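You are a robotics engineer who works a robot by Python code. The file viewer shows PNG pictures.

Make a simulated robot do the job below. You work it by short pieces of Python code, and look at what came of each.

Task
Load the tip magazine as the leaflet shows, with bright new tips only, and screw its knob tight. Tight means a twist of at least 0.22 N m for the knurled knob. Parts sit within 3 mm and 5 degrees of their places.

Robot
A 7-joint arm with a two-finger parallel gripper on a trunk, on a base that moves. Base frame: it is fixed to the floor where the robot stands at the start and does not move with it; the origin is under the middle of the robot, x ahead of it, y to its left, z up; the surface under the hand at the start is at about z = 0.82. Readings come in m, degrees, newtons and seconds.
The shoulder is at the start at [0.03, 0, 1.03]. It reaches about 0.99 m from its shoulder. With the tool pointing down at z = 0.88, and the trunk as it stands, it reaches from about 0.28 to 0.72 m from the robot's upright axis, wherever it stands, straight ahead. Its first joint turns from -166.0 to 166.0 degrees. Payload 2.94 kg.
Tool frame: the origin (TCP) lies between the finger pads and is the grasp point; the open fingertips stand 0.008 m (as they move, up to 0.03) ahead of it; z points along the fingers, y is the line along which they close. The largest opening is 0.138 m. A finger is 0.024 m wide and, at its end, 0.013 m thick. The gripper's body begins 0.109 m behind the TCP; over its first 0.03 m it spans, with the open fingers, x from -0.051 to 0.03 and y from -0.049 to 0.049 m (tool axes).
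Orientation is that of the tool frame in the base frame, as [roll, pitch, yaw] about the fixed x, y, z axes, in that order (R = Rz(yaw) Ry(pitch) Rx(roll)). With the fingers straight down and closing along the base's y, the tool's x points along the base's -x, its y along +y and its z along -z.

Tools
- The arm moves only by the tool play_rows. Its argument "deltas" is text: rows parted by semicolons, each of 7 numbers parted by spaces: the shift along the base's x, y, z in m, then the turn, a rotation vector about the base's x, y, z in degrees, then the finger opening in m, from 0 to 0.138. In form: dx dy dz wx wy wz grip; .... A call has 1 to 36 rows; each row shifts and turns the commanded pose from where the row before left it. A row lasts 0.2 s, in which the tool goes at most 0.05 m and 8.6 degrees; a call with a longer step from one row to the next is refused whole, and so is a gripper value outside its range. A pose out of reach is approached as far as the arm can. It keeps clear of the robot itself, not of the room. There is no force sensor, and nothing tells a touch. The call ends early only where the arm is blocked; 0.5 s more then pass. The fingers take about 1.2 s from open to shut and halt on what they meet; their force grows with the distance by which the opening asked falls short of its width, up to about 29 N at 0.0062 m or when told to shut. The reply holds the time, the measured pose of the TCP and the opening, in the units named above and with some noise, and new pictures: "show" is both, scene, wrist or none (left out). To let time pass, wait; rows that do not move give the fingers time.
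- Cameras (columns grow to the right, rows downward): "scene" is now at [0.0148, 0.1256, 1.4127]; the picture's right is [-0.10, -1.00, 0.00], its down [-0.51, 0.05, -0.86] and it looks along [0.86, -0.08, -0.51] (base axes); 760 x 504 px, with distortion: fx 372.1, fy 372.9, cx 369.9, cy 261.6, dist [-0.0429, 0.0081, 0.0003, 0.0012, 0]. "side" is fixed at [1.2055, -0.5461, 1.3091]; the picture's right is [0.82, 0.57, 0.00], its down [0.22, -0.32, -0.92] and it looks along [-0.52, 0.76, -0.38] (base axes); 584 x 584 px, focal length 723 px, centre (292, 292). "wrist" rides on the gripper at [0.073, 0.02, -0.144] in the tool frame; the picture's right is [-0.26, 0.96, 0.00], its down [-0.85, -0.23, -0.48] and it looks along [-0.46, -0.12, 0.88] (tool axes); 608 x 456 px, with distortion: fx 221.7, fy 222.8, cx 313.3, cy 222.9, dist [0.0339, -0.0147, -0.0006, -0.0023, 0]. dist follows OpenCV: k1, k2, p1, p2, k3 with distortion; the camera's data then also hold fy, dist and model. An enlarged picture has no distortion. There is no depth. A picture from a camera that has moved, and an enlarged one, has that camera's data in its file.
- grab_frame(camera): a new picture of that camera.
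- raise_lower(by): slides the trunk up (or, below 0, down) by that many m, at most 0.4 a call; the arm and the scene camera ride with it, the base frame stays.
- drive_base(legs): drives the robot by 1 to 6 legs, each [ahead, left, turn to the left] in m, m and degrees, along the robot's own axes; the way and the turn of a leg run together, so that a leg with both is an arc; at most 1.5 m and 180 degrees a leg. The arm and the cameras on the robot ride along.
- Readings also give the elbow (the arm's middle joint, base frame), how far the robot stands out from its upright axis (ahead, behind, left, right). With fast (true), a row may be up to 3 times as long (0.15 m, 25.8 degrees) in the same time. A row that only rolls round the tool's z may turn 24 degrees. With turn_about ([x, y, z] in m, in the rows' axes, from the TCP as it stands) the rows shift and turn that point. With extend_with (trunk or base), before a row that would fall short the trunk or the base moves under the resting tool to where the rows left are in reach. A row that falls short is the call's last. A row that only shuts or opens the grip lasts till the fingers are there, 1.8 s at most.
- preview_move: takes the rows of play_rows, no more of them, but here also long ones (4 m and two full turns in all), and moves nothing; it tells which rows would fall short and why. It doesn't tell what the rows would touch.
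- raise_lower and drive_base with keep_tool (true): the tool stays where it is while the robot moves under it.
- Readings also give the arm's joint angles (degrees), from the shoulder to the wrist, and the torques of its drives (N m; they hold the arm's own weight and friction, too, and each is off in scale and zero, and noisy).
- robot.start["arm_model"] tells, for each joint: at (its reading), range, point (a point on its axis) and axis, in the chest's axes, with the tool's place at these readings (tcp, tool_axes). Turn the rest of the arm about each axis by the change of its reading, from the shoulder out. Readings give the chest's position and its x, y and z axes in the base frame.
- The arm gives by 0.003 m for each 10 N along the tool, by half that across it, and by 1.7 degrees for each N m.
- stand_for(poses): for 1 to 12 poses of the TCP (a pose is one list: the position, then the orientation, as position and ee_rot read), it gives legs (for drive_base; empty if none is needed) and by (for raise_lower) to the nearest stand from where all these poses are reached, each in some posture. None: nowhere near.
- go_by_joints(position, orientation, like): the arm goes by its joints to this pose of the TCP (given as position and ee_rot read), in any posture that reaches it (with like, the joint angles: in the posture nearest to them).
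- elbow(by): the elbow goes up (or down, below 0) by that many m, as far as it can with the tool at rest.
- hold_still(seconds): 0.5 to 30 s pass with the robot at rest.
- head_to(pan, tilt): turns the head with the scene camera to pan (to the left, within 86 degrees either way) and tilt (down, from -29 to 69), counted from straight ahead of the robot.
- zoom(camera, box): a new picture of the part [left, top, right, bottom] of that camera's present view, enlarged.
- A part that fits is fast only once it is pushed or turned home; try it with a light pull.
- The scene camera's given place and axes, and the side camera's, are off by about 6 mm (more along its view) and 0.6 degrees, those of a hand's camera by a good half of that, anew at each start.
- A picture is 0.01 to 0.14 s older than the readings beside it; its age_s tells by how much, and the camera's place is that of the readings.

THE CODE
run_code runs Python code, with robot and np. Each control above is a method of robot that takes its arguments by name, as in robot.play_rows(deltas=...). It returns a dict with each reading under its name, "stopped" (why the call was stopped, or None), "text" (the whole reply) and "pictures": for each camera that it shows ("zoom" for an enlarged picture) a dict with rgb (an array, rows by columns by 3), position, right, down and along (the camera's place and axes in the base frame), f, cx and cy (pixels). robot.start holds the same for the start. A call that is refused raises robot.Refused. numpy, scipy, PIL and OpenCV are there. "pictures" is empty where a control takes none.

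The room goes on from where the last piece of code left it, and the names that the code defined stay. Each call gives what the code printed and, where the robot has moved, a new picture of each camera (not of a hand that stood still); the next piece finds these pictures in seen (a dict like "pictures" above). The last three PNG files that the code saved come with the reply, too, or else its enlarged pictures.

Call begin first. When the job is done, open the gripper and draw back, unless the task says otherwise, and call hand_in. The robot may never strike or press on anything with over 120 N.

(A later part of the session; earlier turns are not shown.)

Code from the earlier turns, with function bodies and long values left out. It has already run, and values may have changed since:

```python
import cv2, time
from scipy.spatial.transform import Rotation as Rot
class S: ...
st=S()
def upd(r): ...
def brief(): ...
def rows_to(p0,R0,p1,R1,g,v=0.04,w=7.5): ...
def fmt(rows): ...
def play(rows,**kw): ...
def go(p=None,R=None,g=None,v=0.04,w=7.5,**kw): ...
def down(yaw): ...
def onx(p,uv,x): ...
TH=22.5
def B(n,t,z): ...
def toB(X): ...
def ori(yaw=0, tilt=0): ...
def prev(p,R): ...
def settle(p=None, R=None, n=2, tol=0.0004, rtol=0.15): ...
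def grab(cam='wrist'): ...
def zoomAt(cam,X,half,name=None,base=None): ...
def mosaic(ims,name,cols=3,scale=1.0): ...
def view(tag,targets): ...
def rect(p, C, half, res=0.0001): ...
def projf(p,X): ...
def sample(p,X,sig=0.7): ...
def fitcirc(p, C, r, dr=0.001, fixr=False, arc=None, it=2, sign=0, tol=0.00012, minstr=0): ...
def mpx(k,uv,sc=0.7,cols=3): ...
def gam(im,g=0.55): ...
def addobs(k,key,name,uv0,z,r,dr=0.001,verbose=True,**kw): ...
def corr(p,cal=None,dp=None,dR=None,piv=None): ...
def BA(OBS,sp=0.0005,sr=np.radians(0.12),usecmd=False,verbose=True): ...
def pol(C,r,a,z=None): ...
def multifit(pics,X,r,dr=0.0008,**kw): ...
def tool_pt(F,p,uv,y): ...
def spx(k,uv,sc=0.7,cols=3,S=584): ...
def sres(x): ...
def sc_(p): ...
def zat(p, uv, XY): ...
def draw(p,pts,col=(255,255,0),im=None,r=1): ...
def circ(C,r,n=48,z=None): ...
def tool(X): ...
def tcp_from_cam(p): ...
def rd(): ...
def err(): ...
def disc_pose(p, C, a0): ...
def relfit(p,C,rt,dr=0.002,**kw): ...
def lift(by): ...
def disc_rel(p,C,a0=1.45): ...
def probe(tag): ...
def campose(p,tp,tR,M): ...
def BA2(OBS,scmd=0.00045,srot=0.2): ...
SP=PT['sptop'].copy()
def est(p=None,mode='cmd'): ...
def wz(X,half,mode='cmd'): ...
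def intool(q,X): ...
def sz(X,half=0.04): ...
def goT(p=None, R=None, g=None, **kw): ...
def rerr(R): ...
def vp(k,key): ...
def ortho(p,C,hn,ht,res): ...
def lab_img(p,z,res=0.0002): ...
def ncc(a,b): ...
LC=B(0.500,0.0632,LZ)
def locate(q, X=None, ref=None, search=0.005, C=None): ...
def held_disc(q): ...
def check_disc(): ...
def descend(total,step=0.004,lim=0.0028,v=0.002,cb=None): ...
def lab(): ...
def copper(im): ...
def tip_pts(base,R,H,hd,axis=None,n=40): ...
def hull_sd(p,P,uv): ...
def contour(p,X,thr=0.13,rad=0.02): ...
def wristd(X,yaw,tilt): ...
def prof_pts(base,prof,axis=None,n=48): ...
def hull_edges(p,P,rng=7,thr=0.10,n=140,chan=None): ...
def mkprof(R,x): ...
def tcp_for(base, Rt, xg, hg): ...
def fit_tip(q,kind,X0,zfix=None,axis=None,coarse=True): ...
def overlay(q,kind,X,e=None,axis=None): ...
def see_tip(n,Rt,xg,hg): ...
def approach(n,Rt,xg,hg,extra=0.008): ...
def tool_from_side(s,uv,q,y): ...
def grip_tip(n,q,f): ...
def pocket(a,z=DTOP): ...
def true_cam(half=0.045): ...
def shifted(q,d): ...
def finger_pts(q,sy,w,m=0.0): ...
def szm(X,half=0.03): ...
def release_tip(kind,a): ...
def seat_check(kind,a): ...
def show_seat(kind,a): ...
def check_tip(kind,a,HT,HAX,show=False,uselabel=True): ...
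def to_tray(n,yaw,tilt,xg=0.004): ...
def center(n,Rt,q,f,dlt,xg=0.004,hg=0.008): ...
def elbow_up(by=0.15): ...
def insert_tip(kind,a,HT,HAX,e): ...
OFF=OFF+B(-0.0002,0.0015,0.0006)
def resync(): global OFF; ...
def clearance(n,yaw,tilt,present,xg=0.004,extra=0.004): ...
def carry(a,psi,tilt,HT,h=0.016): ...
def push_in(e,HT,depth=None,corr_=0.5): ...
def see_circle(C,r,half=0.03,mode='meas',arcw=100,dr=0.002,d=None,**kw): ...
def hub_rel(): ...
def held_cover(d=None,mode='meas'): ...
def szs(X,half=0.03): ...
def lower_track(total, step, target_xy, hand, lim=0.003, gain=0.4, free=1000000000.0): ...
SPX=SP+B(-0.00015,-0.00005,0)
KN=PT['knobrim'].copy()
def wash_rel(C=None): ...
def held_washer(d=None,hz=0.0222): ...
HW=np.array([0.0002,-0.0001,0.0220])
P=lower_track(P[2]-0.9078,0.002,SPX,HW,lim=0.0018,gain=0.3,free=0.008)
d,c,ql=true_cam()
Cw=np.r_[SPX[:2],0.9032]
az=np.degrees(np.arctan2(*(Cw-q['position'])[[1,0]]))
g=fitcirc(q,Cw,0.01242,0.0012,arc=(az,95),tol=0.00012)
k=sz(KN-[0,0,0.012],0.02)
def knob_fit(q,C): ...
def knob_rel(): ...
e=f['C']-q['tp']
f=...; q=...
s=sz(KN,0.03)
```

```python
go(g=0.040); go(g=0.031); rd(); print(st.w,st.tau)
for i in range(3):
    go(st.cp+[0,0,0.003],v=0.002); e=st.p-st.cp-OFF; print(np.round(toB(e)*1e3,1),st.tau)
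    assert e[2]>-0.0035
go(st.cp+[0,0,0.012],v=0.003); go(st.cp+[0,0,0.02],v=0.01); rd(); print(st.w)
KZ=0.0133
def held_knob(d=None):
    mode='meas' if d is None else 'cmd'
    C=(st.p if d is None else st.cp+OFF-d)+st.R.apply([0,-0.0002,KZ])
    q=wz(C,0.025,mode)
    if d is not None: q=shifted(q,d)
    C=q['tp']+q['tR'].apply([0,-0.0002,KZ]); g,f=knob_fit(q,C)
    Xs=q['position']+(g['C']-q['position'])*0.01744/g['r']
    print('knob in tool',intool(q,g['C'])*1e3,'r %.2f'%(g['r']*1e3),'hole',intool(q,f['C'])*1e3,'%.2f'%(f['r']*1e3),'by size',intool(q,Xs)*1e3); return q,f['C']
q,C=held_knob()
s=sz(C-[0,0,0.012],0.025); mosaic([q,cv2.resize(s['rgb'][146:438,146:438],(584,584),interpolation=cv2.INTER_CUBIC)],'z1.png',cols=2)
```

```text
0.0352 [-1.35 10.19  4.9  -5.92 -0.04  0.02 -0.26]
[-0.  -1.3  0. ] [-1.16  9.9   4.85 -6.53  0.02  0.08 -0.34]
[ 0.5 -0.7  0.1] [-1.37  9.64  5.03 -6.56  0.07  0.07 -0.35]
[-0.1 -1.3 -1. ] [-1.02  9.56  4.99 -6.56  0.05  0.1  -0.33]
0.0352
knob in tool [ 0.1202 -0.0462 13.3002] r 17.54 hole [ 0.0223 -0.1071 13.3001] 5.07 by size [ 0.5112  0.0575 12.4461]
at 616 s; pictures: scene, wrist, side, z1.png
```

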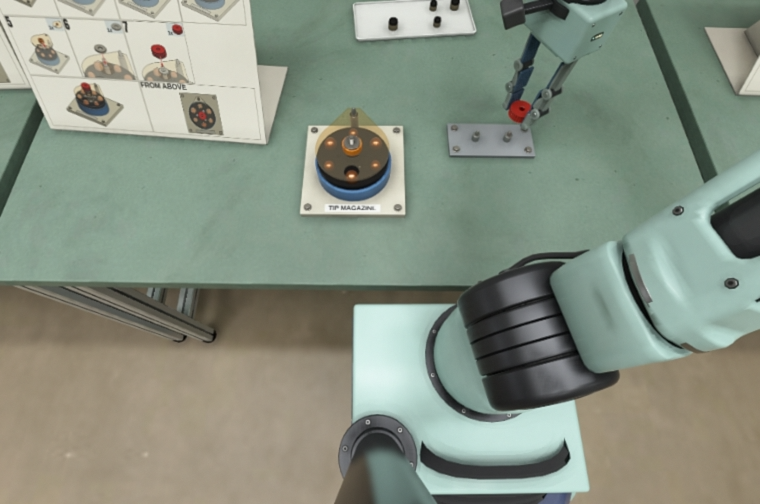

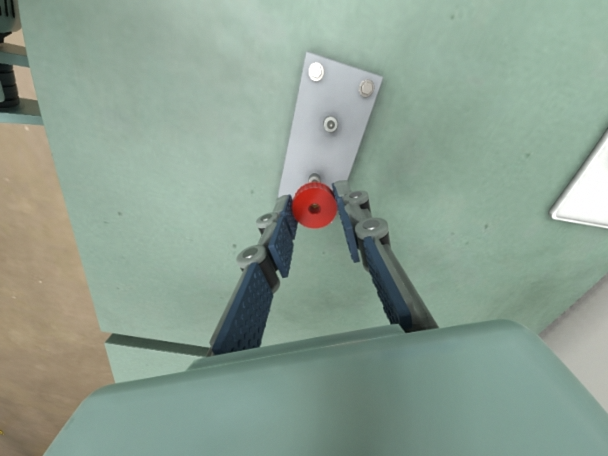

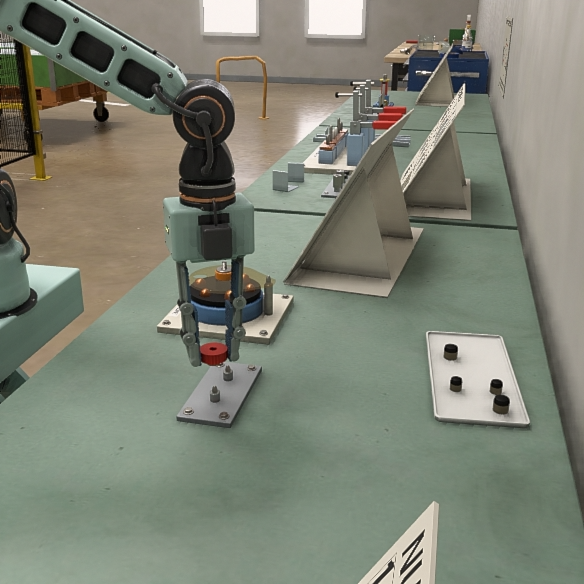

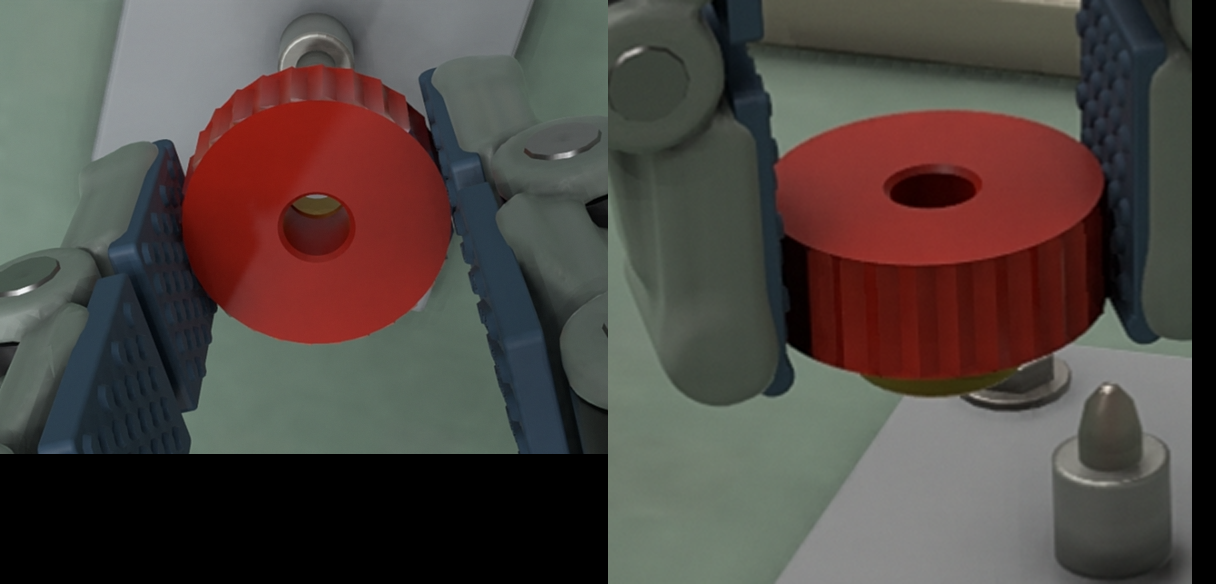

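```python
go(np.r_[st.cp[:2],0.98],v=0.02)
goT(np.r_[SPX[:2],0.98],ori(-60,0),v=0.03); goT(np.r_[SPX[:2],0.968],v=0.004); resync(); goT(np.r_[SPX[:2],0.962],v=0.003)
def roll(deg,dz=0.,step=8.,dxy=np.zeros(2)):
    # deg>0: counter-clockwise seen from above
    n=int(np.ceil(abs(deg)/step)); ax=-st.cR.apply([0,0,1])
    return play([list(np.r_[dxy,dz]/n)+list(ax*deg/n)+[st.g] for i in range(n)])
def psi(): 
    x=st.cR.apply([-1,0,0]); return (np.degrees(np.arctan2(x[1],x[0]))-TH+180)%360-180
def t7(n=4):
    a=[]
    for i in range(n): rd(); a.append(st.tau)
    return np.mean(a,0)
HK=np.array([0.0002,-0.0001,0.0130])
def state(tag=''):
    tau=t7(2); q=wz(LC,0.045); d,yw,c=locate(q,search=0.004); P=st.cp+OFF-d+st.R.apply(HK); ax=st.R.apply([0,0,-1])
    print(tag,'psi %.0f'%psi(),'knob top %.4f'%P[2],'off',np.round(toB(P-SPX)[:2]*1e3,2),'lag %.1f'%(-d[2]*1e3),'ncc %.2f'%c,'lean',np.round(np.degrees(toB(ax)[:2]),2),'tau',np.round(tau,2),'q',st.q)
    return P,d,c
state()
for dg in (60,60,60,-60,-60,-60,-40,40):
    roll(dg); state(dg)
s=szs(SP+[0,0,0.012]); mosaic([cv2.resize(s['rgb'][146:438,146:438],(584,584),interpolation=cv2.INTER_CUBIC)],'z1.png',cols=1)
```

```text
OFF [0.  2.7 1.2]
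 psi -60 knob top 0.9487 off [-1.25  0.79] lag -0.3 ncc 0.99 lean [ 0.05 -0.09] tau [-1.27  2.98  1.51 -7.82  0.    0.02 -0.29] q [-130.8   -7.8  -97.8  120.3   -9.    58.9   97.9]
60 psi 0 knob top 0.9502 off [-2.24  0.39] lag 1.2 ncc 0.98 lean [ 0.2 -0.1] tau [-1.21  4.7   3.6  -7.48 -0.    0.03 -0.28] q [-128.5  -22.6  -86.6  120.2  -25.1   63.7   54.4]
60 psi 60 knob top 0.9489 off [-2.09  0.45] lag -0.1 ncc 0.98 lean [ 0.43 -0.25] tau [-1.23  7.76  6.   -6.58  0.    0.05 -0.3 ] q [-132.7  -39.5  -80.   120.1  -40.5   73.1   10.1]
60 psi 120 knob top 0.9522 off [ 0.23 -0.87] lag 3.2 ncc 0.25 lean [0.4  0.11] tau [-1.35 10.36  7.45 -5.76 -0.01  0.04 -0.28] q [-137.7  -54.7  -73.8  119.9  -51.5   85.1  -38.8]
-60 psi 60 knob top 0.9490 off [-1.77  0.42] lag 0.0 ncc 0.98 lean [0.41 0.11] tau [-1.46  7.46  6.32 -6.54  0.    0.05 -0.32] q [-133.   -40.   -80.   120.   -40.8   73.6   10.3]
-60 psi 0 knob top 0.9491 off [-2.05  1.  ] lag 0.1 ncc 0.98 lean [-0.1 -0.1] tau [-1.14  4.36  4.04 -7.52  0.    0.06 -0.32] q [-128.2  -22.8  -86.2  120.5  -25.5   63.3   54.7]
-60 psi -60 knob top 0.9500 off [-1.37  1.77] lag 1.0 ncc 0.99 lean [-0.04 -0.14] tau [-1.14  2.73  1.72 -7.93 -0.04  0.03 -0.3 ] q [-131.2   -7.5  -98.3  120.3   -8.6   58.8   97.4]
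-40 psi -100 knob top 0.9501 off [-0.91  1.53] lag 1.1 ncc 0.35 lean [0.03 0.2 ] tau [-1.24  3.32  1.17 -8.22 -0.05 -0.   -0.32] q [-136.4   -5.  -104.8  120.3   -5.9   58.6  135. ]
40 psi -60 knob top 0.9493 off [-1.66  0.63] lag 0.3 ncc 0.99 lean [-0.27  0.07] tau [-1.26  2.5   1.61 -7.72 -0.06  0.06 -0.3 ] q [-130.8   -7.2  -98.   120.5   -8.6   58.7   97.4]
at 646 s; pictures: scene, wrist, side, z1.png
```

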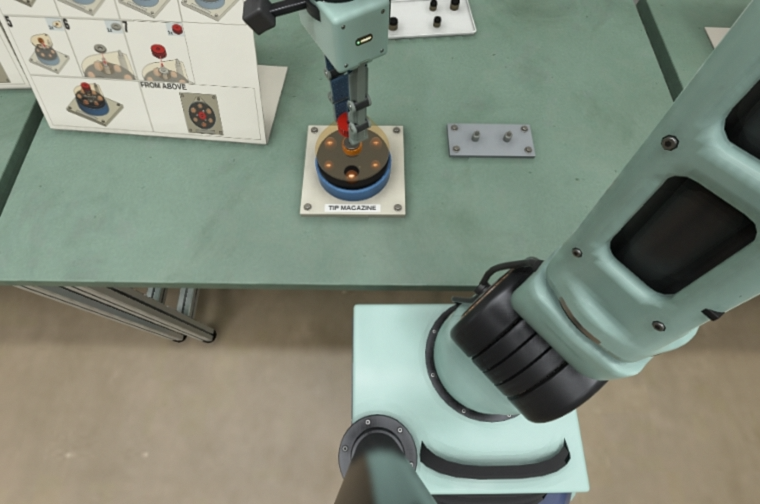

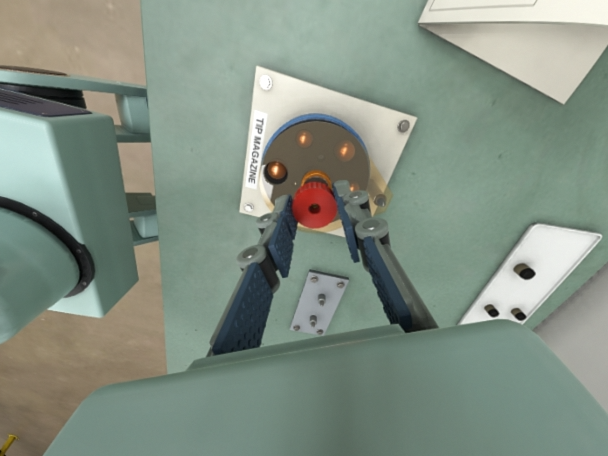

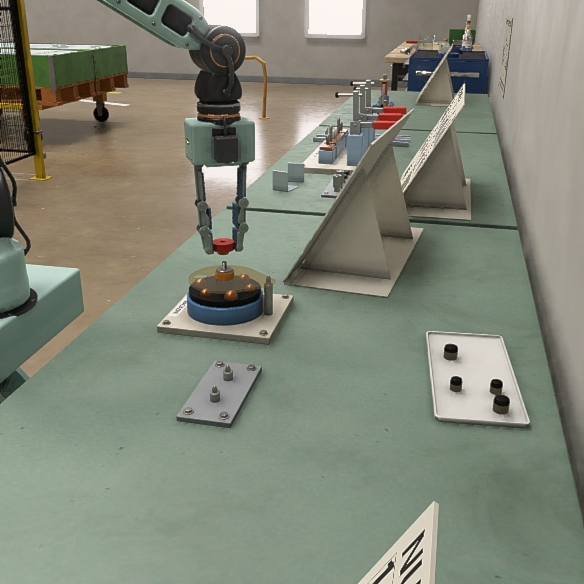

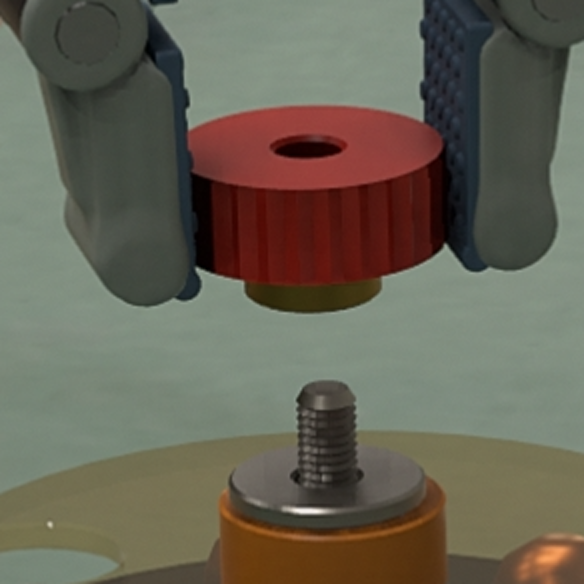

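```python
roll(120); P,d,c=state()
ax=st.R.apply([0,0,-1]); fix=Rot.align_vectors([[0,0,1]],[ax])[0]
go(st.cp+np.r_[-(P-SPX)[:2],-0.004],Rot.from_rotvec(0.6*fix.as_rotvec())*st.cR,v=0.002); P,d,c=state()
P=lower_track(P[2]-0.9385,0.002,SPX,HK,lim=0.002,gain=0.5)
s=szs(SP+[0,0,0.008]); im1=cv2.resize(s['rgb'][195:389,195:389],(584,584),interpolation=cv2.INTER_CUBIC)
P=lower_track(0.010,0.00125,SPX,HK,lim=0.0016,gain=0.3,free=0.003)
s=szs(SP+[0,0,0.008]); mosaic([im1,cv2.resize(s['rgb'][195:389,195:389],(584,584),interpolation=cv2.INTER_CUBIC)],'z1.png',cols=2)
d,c,ql=true_cam(); q,C=held_knob(d)
```

```text
psi 60 knob top 0.9489 off [-2.48  0.08] lag -0.1 ncc 0.98 lean [ 0.26 -0.15] tau [-1.22  7.93  5.98 -6.48 -0.03  0.04 -0.28] q [-132.4  -39.5  -79.8  120.4  -40.6   72.9   10.1]
 psi 60 knob top 0.9456 off [-0.12 -0.17] lag 0.6 ncc 0.98 lean [ 0.26 -0.15] tau [-1.38  7.82  6.06 -6.64  0.    0.08 -0.32] q [-132.9  -39.6  -80.7  120.4  -41.    72.5   10. ]
z 0.9428 lag -0.8 off [0.96 0.85] 0.97 [-1.1   7.87  6.01 -6.51 -0.01  0.09 -0.31]
z 0.9409 lag -0.7 off [ 1.   -0.16] 0.98 [-1.45  8.13  5.96 -6.64 -0.03  0.03 -0.33]
z 0.9390 lag -0.6 off [ 0.54 -0.12] 0.98 [-1.47  7.73  6.04 -6.57  0.05  0.05 -0.3 ]
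z 0.9380 lag -0.5 off [0.49 0.03] 0.98 [-1.35  7.9   6.15 -6.93  0.01  0.06 -0.34]
z 0.9370 lag 0.3 off [-0.5  -0.14] 0.98 [-1.4   7.75  5.99 -6.69  0.    0.02 -0.24]
z 0.9358 lag 0.2 off [-0.66 -0.09] 0.98 [-1.17  8.14  6.19 -6.57  0.    0.03 -0.28]
z 0.9356 lag 1.3 off [ 0.5  -0.03] 0.98 [-1.56  8.13  6.09 -6.13  0.02  0.05 -0.26]
z 0.9335 lag 0.5 off [ 0.41 -0.09] 0.98 [-1.17  7.93  5.94 -6.56  0.01  0.08 -0.29]
z 0.9325 lag 0.7 off [ 0.33 -0.11] 0.98 [-1.17  7.95  5.82 -6.62 -0.04  0.06 -0.32]
z 0.9313 lag 0.8 off [ 0.36 -0.04] 0.97 [-1.16  7.81  6.35 -6.78  0.    0.07 -0.27]
z 0.9302 lag 0.9 off [ 0.19 -0.25] 0.97 [-1.35  7.89  6.11 -6.41 -0.05  0.01 -0.27]
z 0.9294 lag 1.4 off [ 0.27 -0.08] 0.98 [-1.24  7.79  6.07 -6.7  -0.06  0.03 -0.27]
knob in tool [ 0.0508 -0.0388 13.3008] r 17.56 hole [-0.0201 -0.1282 13.3004] 5.07 by size [ 0.5286  0.0877 12.2581]
at 666 s; pictures: scene, wrist, side, z1.png
```

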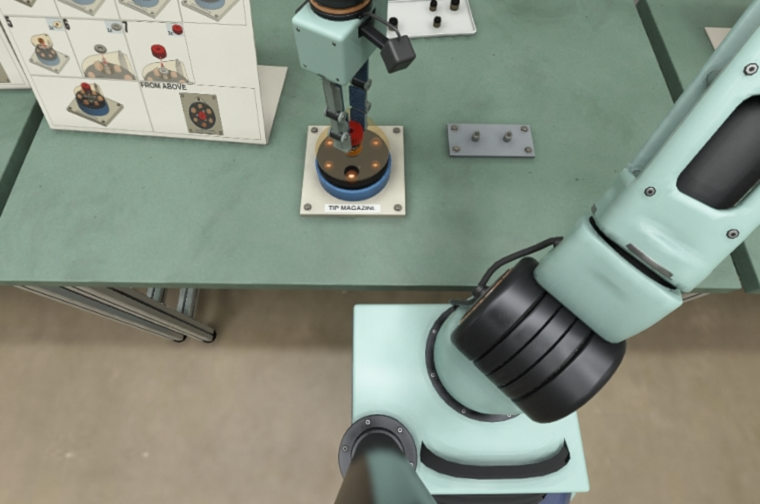

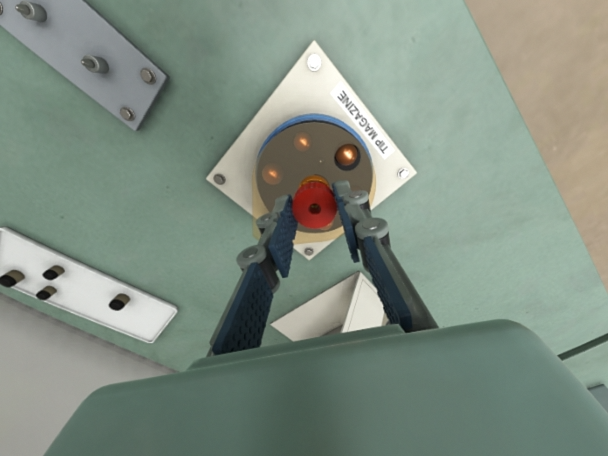

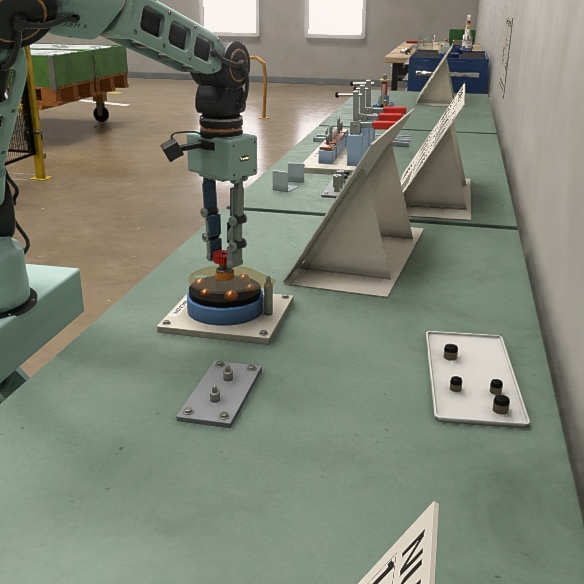

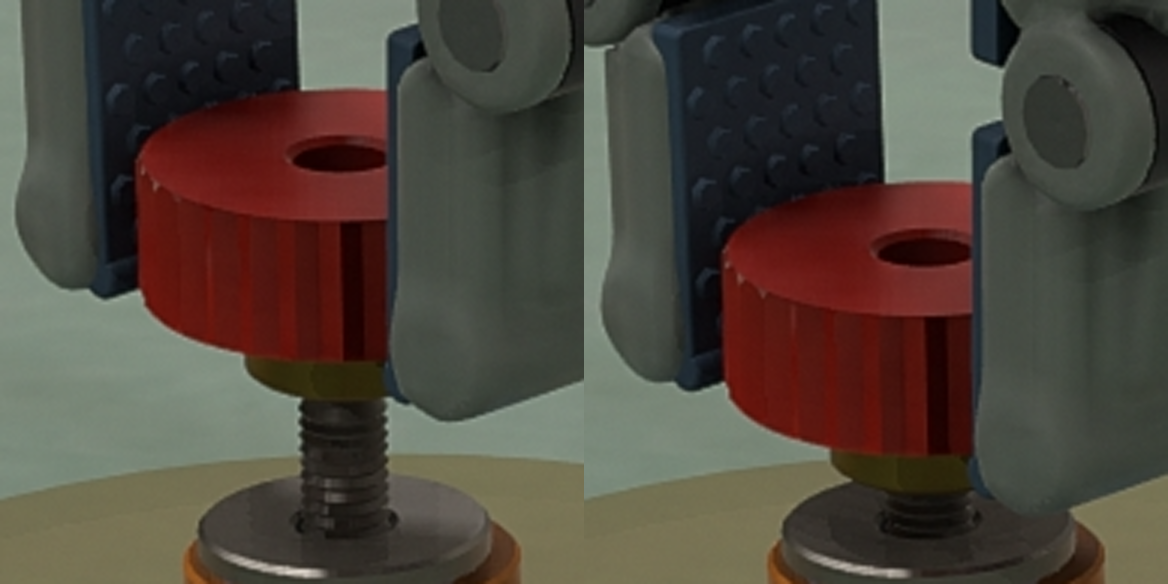

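```python
P=lower_track(0.008,0.001,SPX,HK,lim=0.0014,gain=0.0)
P,d,c=state()
s=szs(SP+[0,0,0.002]); mosaic([cv2.resize(s['rgb'][195:389,195:389],(584,584),interpolation=cv2.INTER_CUBIC)],'z1.png',cols=1)
q,C=held_knob(d)
```

```text
z 0.9287 lag 0.3 off [-0.08 -0.38] 0.98 [-1.57  8.13  6.31 -6.74 -0.12 -0.37 -0.32]
z 0.9286 lag 1.2 off [-0.1 -0.4] 0.98 [-1.11  7.33  5.24 -5.55 -0.06 -0.31 -0.3 ]
z 0.9286 lag 2.2 off [-0.08 -0.42] 0.98 [-2.34  7.5   5.41 -5.37  0.04 -0.91 -0.31]
LAG
 psi 60 knob top 0.9286 off [-0.06 -0.4 ] lag 3.7 ncc 0.97 lean [ 0.17 -0.1 ] tau [-2.15  7.26  5.38 -5.62  0.08 -0.85 -0.3 ] q [-134.3  -39.7  -83.4  121.9  -42.3   70.    10.7]
knob in tool [ 0.0687  0.001  13.3007] r 17.56 hole [-0.0105 -0.0515 13.3005] 5.08 by size [ 0.5577  0.1304 12.233 ]
at 671 s; pictures: scene, wrist, side, z1.png
```

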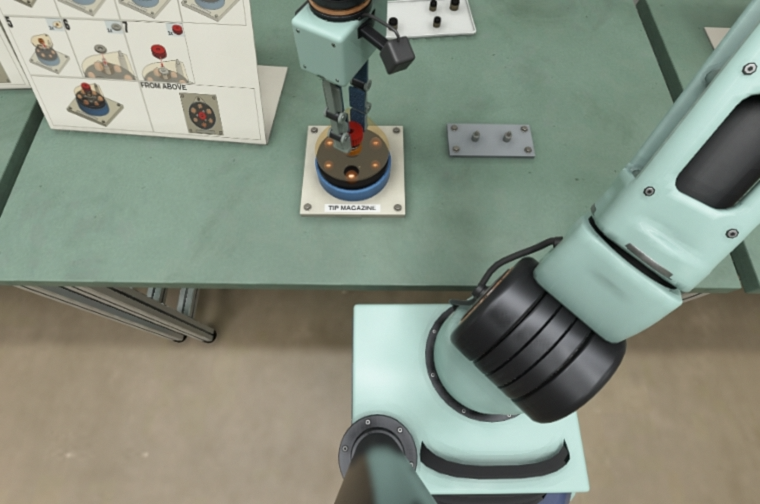

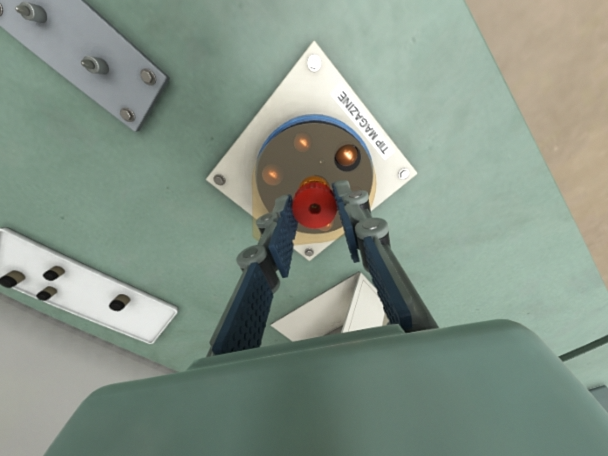

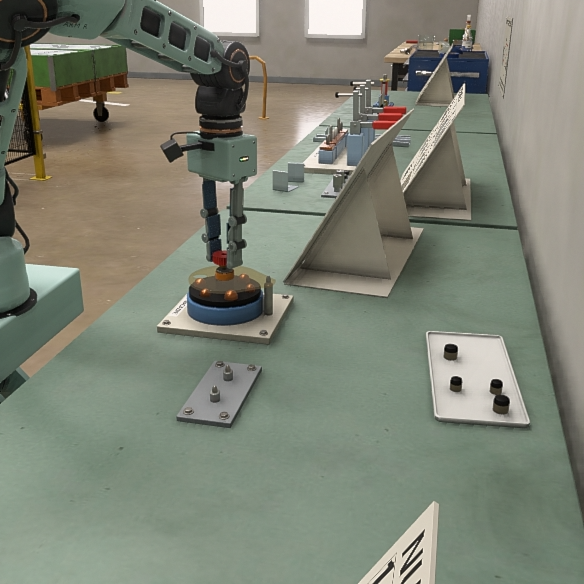

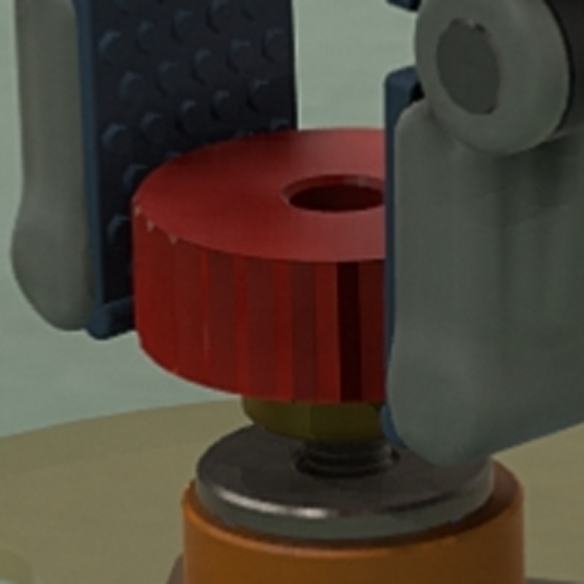

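```python
go(st.cp+[0,0,0.001]); P,d,c=state()
for i in range(4):
    roll(-32,dz=-0.0001); P,d,c=state()
    if abs(st.tau[6]+0.3)>0.15: break
q,C=held_knob(d)
s=szs(SP+[0,0,0.002]); mosaic([q,cv2.resize(s['rgb'][195:389,195:389],(584,584),interpolation=cv2.INTER_CUBIC)],'z1.png',cols=2)
```

```text
psi 60 knob top 0.9286 off [-0.09 -0.47] lag 2.7 ncc 0.97 lean [ 0.12 -0.19] tau [-1.45  7.56  5.56 -5.96 -0.01 -0.24 -0.32] q [-134.1  -39.7  -83.3  122.   -42.3   69.9   10.6]
 psi 28 knob top 0.9282 off [-0.15 -0.3 ] lag 2.4 ncc 0.96 lean [ 0.18 -0.13] tau [-1.43  6.2   3.76 -5.7  -0.15 -0.18 -0.24] q [-132.8  -31.3  -87.2  122.   -34.8   64.5   35.1]
 psi -4 knob top 0.9281 off [-0.23 -0.01] lag 2.4 ncc 0.98 lean [-0.11 -0.09] tau [-1.96  5.15  4.03 -7.    0.23 -0.66 -0.28] q [-132.5  -22.1  -92.   122.2  -25.9   59.5   58.4]
 psi -36 knob top 0.9281 off [0.04 0.05] lag 2.5 ncc 0.98 lean [-0.06 -0.08] tau [-1.16  4.22  2.01 -6.84 -0.06 -0.16 -0.25] q [-135.   -14.   -99.2  122.2  -16.6   56.5   81.3]
 psi -68 knob top 0.9275 off [0.25 0.2 ] lag 2.1 ncc 0.95 lean [0.19 0.07] tau [-1.77  3.74  1.84 -8.3   0.01 -1.1  -0.26] q [-140.4  -10.  -107.   122.1  -11.6   55.6  108.4]
knob in tool [-0.1046 -0.1564 13.2998] r 17.55 hole [-0.1036 -0.1544 13.2997] 5.08 by size [ 0.3333 -0.0399 12.346 ]
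at 681 s; pictures: scene, wrist, side, z1.png
```

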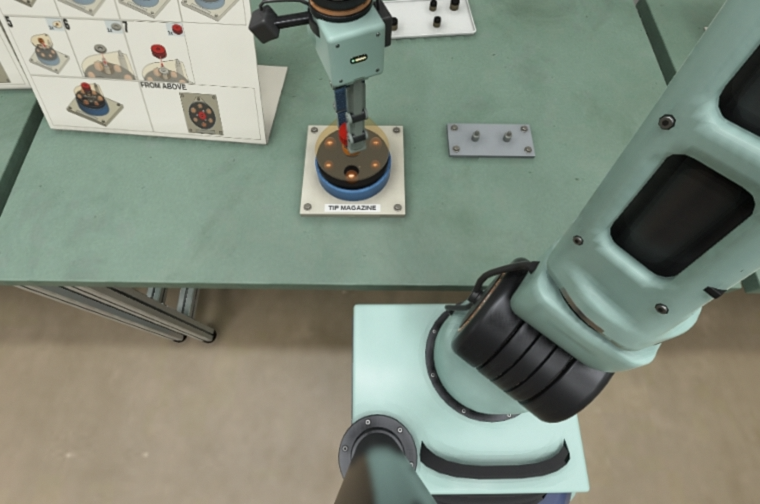

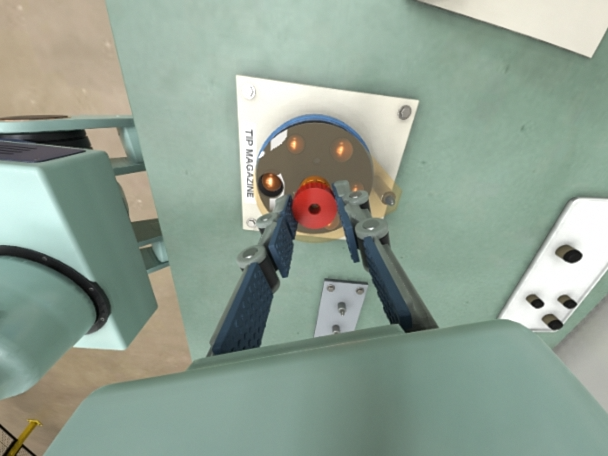

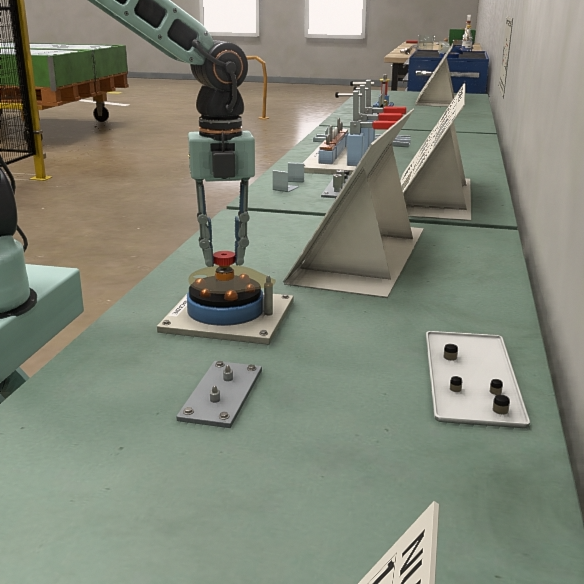

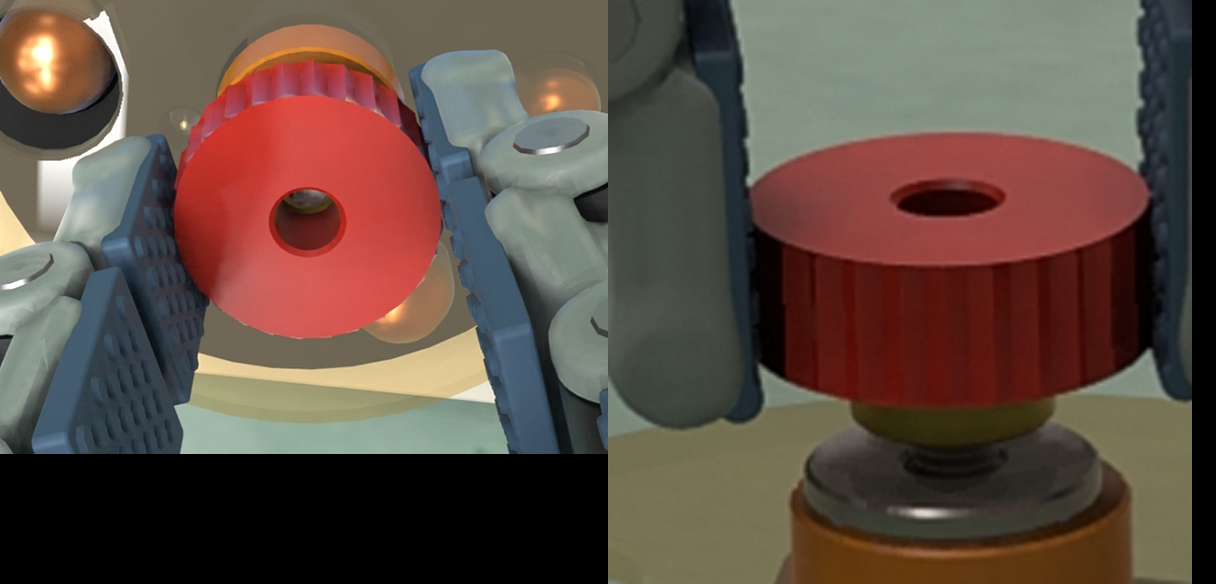

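```python
def side_knob_z():
    s=szs(np.r_[SPX[:2],0.92],0.03); C=np.r_[SPX[:2],KTOP[0]]
    g=fitcirc(s,C,0.0047,0.0035,tol=0.0004,sign=1)
    z,lat=zat(s,g['uv'],SPX); return z,lat
KTOP=[0.928]
print('side',side_knob_z())
go(st.cp+[0,0,0.0035],v=0.001); P,d,c=state('pull'); print('side',side_knob_z())
go(st.cp+[0,0,-0.0017],v=0.001)
TURN=[128.]
def regrip(ps=90,g=0.0335):
    go(g=0.047); go(st.cp+[0,0,0.0001]); roll(ps-psi())
    for i in range(3):
        rd(); C=np.r_[SPX[:2],KTOP[0]]; q=wz(C,0.025,'cmd'); C0=q['tp']+q['tR'].apply([0,0,KZ]); gq,f=knob_fit(q,C0)
        Xs=q['position']+(f['C']-q['position'])*0.01751/gq['r']; t=intool(q,Xs); e=Xs-(q['tp']+q['tR'].apply([0.0001,-0.0001,KZ]))
        if np.linalg.norm(e[:2])<0.00055 and abs(e[2])<0.0015: break
        go(st.cp+e*[0.75,0.75,0.6])
    go(g=g); rd(); print('regrip at',np.round(t*1e3,2),'w',st.w,'tau',st.tau[4:])
def stroke(deg=180,step=45,lim=0.13):
    done=0; out=[]
    while done<deg-1e-6:
        a=min(step,deg-done); roll(-a,dz=-0.00125*a/360); done+=a; TURN[0]+=a; KTOP[0]-=0.00125*a/360
        tq=t7(2); out.append('%.2f'%(tq[6]+0.3))
        if tq[6]+0.3>lim: print('torque',out,'turned',TURN[0]); return True
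    print('torque',out,'turned',TURN[0],'lat',np.round(tq[4:6],2)); return False
for k in range(2):
    regrip(); hit=stroke(); print('side',side_knob_z(),KTOP)
    if hit: break
s=szs(SP+[0,0,0.002]); mosaic([wz(SP+[0,0,0.01],0.025),cv2.resize(s['rgb'][195:389,195:389],(584,584),interpolation=cv2.INTER_CUBIC)],'z1.png',cols=2)
```

```text
side (np.float64(0.9280475294200373), array(-0.0002))
pull psi -68 knob top 0.9276 off [0.21 0.14] lag -1.4 ncc 0.95 lean [0.19 0.07] tau [-2.46  4.81  3.04 -9.81  0.42 -0.4  -0.3 ] q [-140.1   -9.7 -106.7  122.2  -11.3   55.6  108.1]
side (np.float64(0.9280755864479979), array(-0.0002))
regrip at [ 0.53  0.16 14.51] w 0.0355 tau [-0.14 -0.43 -0.29]
torque ['-0.05', '-0.06', '0.01', '-0.05'] turned 308.0 lat [-0.02  0.08]
side (np.float64(0.9274708326345364), array(-0.0003)) [0.9273750000000002]
regrip at [ 0.25 -0.12 14.11] w 0.0345 tau [ 0.11  0.07 -0.27]
torque ['-0.02', '0.02', '-0.02', '-0.04'] turned 488.0 lat [ 0.04 -0.02]
side (np.float64(0.9268435954211772), array(-0.0002)) [0.9267500000000003]
at 720 s; pictures: scene, wrist, side, z1.png
```

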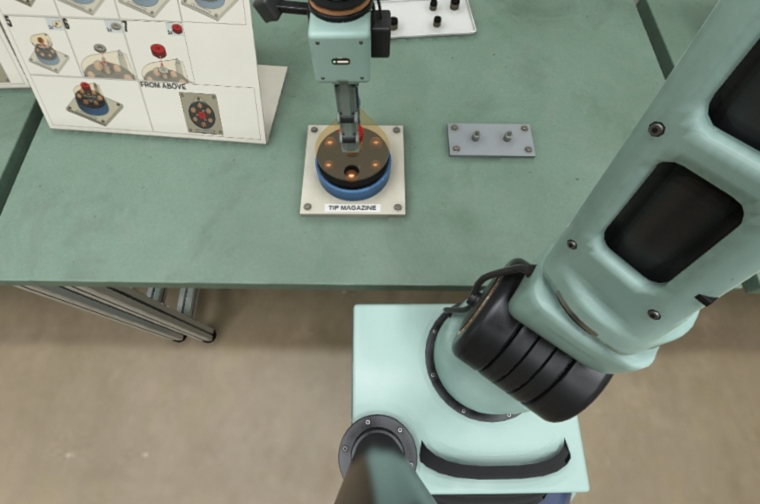

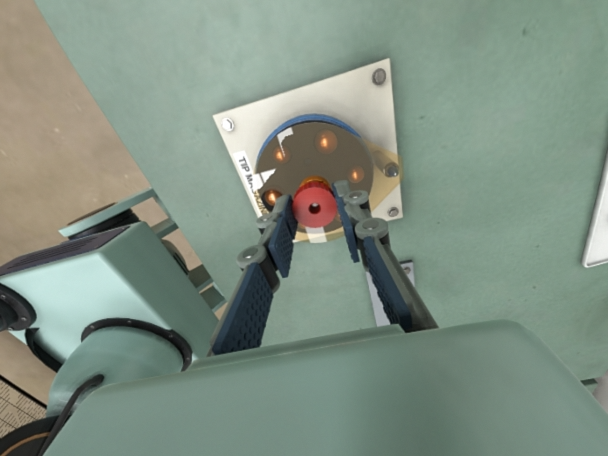

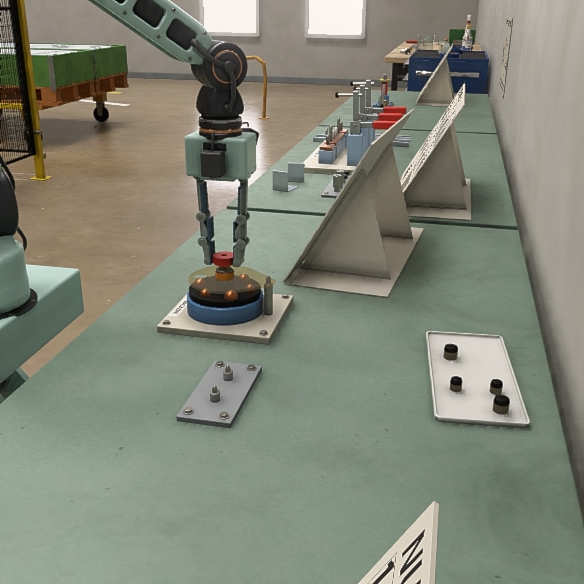

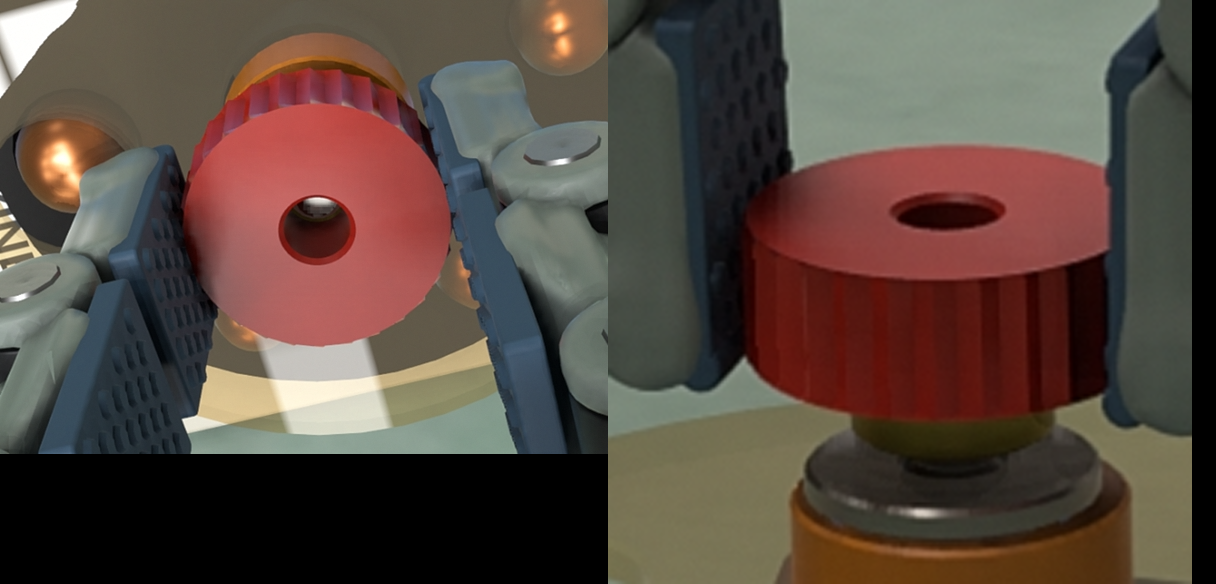

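```python
def stroke(deg=180,step=45,lim=0.13):
    done=0; out=[]
    while done<deg-1e-6:
        a=min(step,deg-done); roll(-a,dz=-0.00125*a/360); done+=a; TURN[0]+=a; KTOP[0]-=0.00125*a/360
        tq=t7(2); out.append('%.2f'%(tq[6]+0.3))
        if abs(tq[6]+0.3)>lim: print('torque',out,'turned',TURN[0]); return True
    print('torque',out,'turned',TURN[0],'lat',np.round(tq[4:6],2)); return False
for k in range(4):
    regrip(g=0.033); hit=stroke(); print('side',side_knob_z(),KTOP)
    if hit: break
s=szs(SP+[0,0,0.0]); mosaic([wz(SP+[0,0,0.01],0.025),cv2.resize(s['rgb'][195:389,195:389],(584,584),interpolation=cv2.INTER_CUBIC)],'z1.png',cols=2)
```

```text
regrip at [ 0.42  0.12 14.18] w 0.0343 tau [-0.01  0.06 -0.28]
torque ['-0.03', '-0.01', '0.08', '-0.08'] turned 668.0 lat [-0.08  0.02]
side (np.float64(0.9262175724036797), array(-0.0002)) [0.9261250000000004]
regrip at [ 0.56 -0.35 14.  ] w 0.0342 tau [ 0.31 -0.75 -0.3 ]
torque ['-0.05', '-0.05', '-0.04', '-0.01'] turned 848.0 lat [-0.1   0.12]
side (np.float64(0.9255730561139962), array(-0.0002)) [0.9255000000000005]
regrip at [-0.22  0.03 13.8 ] w 0.0345 tau [ 0.03  0.12 -0.32]
torque ['0.02', '-0.05', '0.02', '0.04'] turned 1028.0 lat [-0.52  0.4 ]
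side (np.float64(0.9249654818275848), array(-0.0003)) [0.9248750000000007]
regrip at [ 0.2  -0.54 14.1 ] w 0.0343 tau [ 0.09  0.14 -0.32]
torque ['0.08', '-0.01', '0.02', '0.01'] turned 1208.0 lat [ 0.71 -0.44]
side (np.float64(0.9243490012815687), array(-0.0002)) [0.9242500000000008]
at 799 s; pictures: scene, wrist, side, z1.png
```

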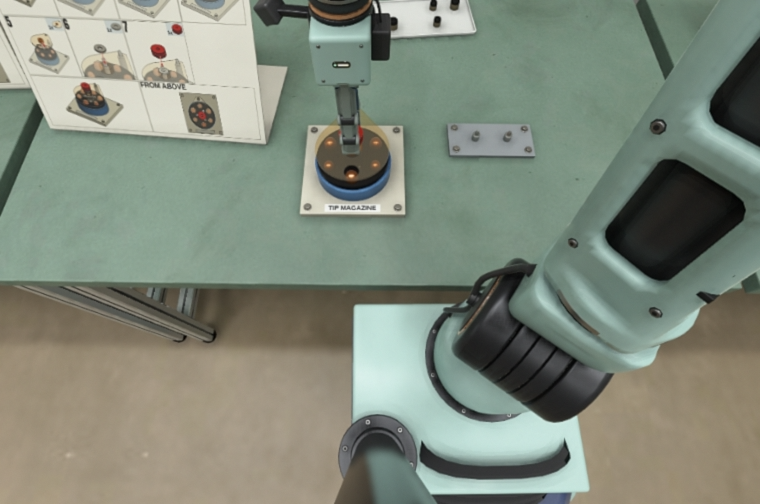

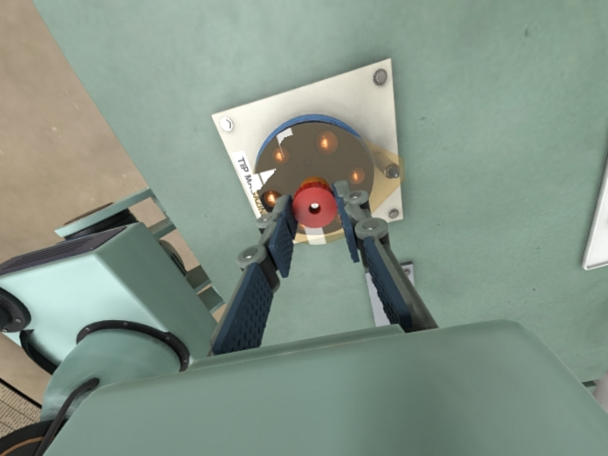

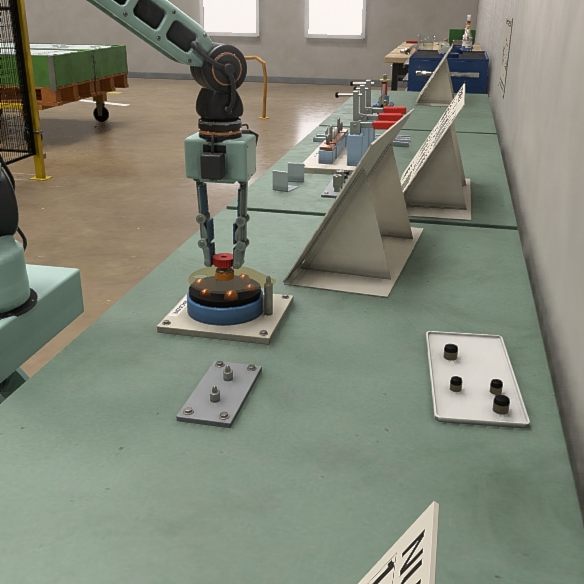

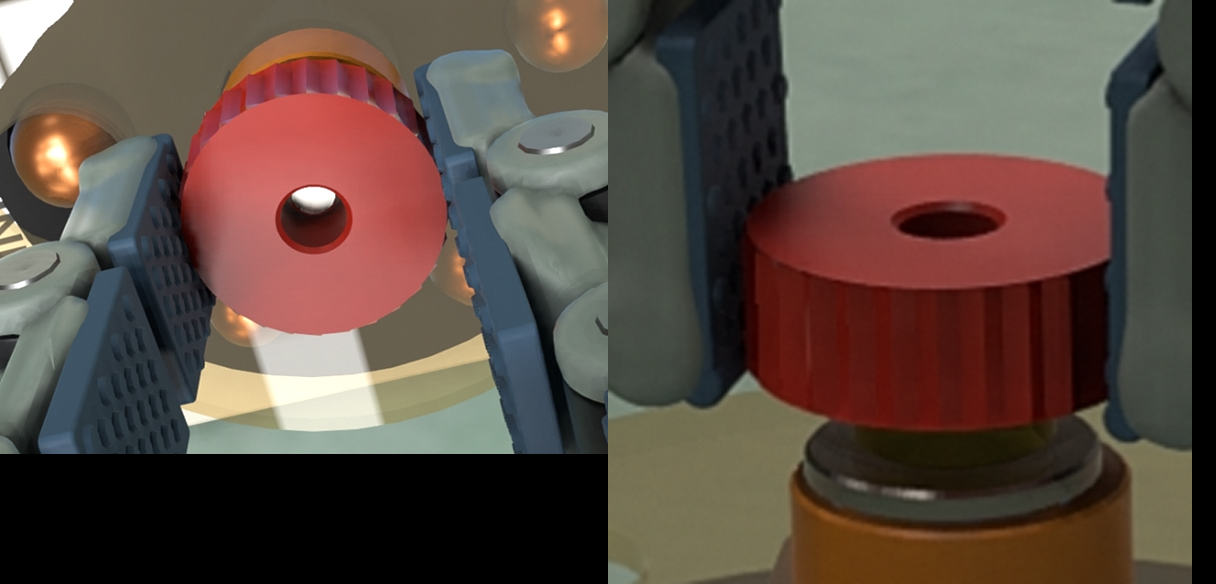

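```python
for k in range(4):
    regrip(g=0.0325); hit=stroke(step=10,lim=0.14); print('side',side_knob_z(),KTOP,'psi',psi())
    if hit: break
print(t7(4),rerr(st.cR))
s=szs(SP+[0,0,0.0]); mosaic([wz(SP+[0,0,0.01],0.025),cv2.resize(s['rgb'][195:389,195:389],(584,584),interpolation=cv2.INTER_CUBIC)],'z1.png',cols=2)
```

```text
regrip at [ 0.18  0.23 13.44] w 0.0345 tau [-0.28  0.01 -0.29]
torque ['0.04', '0.02', '0.04', '0.03', '-0.04', '0.02', '-0.02', '0.04', '0.03', '0.03', '0.02', '0.05', '0.04', '0.00', '0.03', '0.02', '0.01', '0.05'] turned 1388.0 lat [ 0.06 -1.14]
side (np.float64(0.9237331397184927), array(-0.0002)) [0.9236250000000007] psi -89.99999999999996
regrip at [-0.22  0.24 13.33] w 0.0345 tau [ 0.03  0.06 -0.34]
torque ['0.01', '0.06', '0.08', '0.06', '0.10', '0.11', '0.13', '0.09', '0.16'] turned 1478.0
side (np.float64(0.9231831431720227), array(0.0011)) [0.9233125000000006] psi 8.928868766133746e-05
[-0.7725  5.9675  3.585  -8.285  -0.5625 -0.3675 -0.21  ] [0.36 0.4  0.4 ]
at 865 s; pictures: scene, wrist, side, z1.png
```

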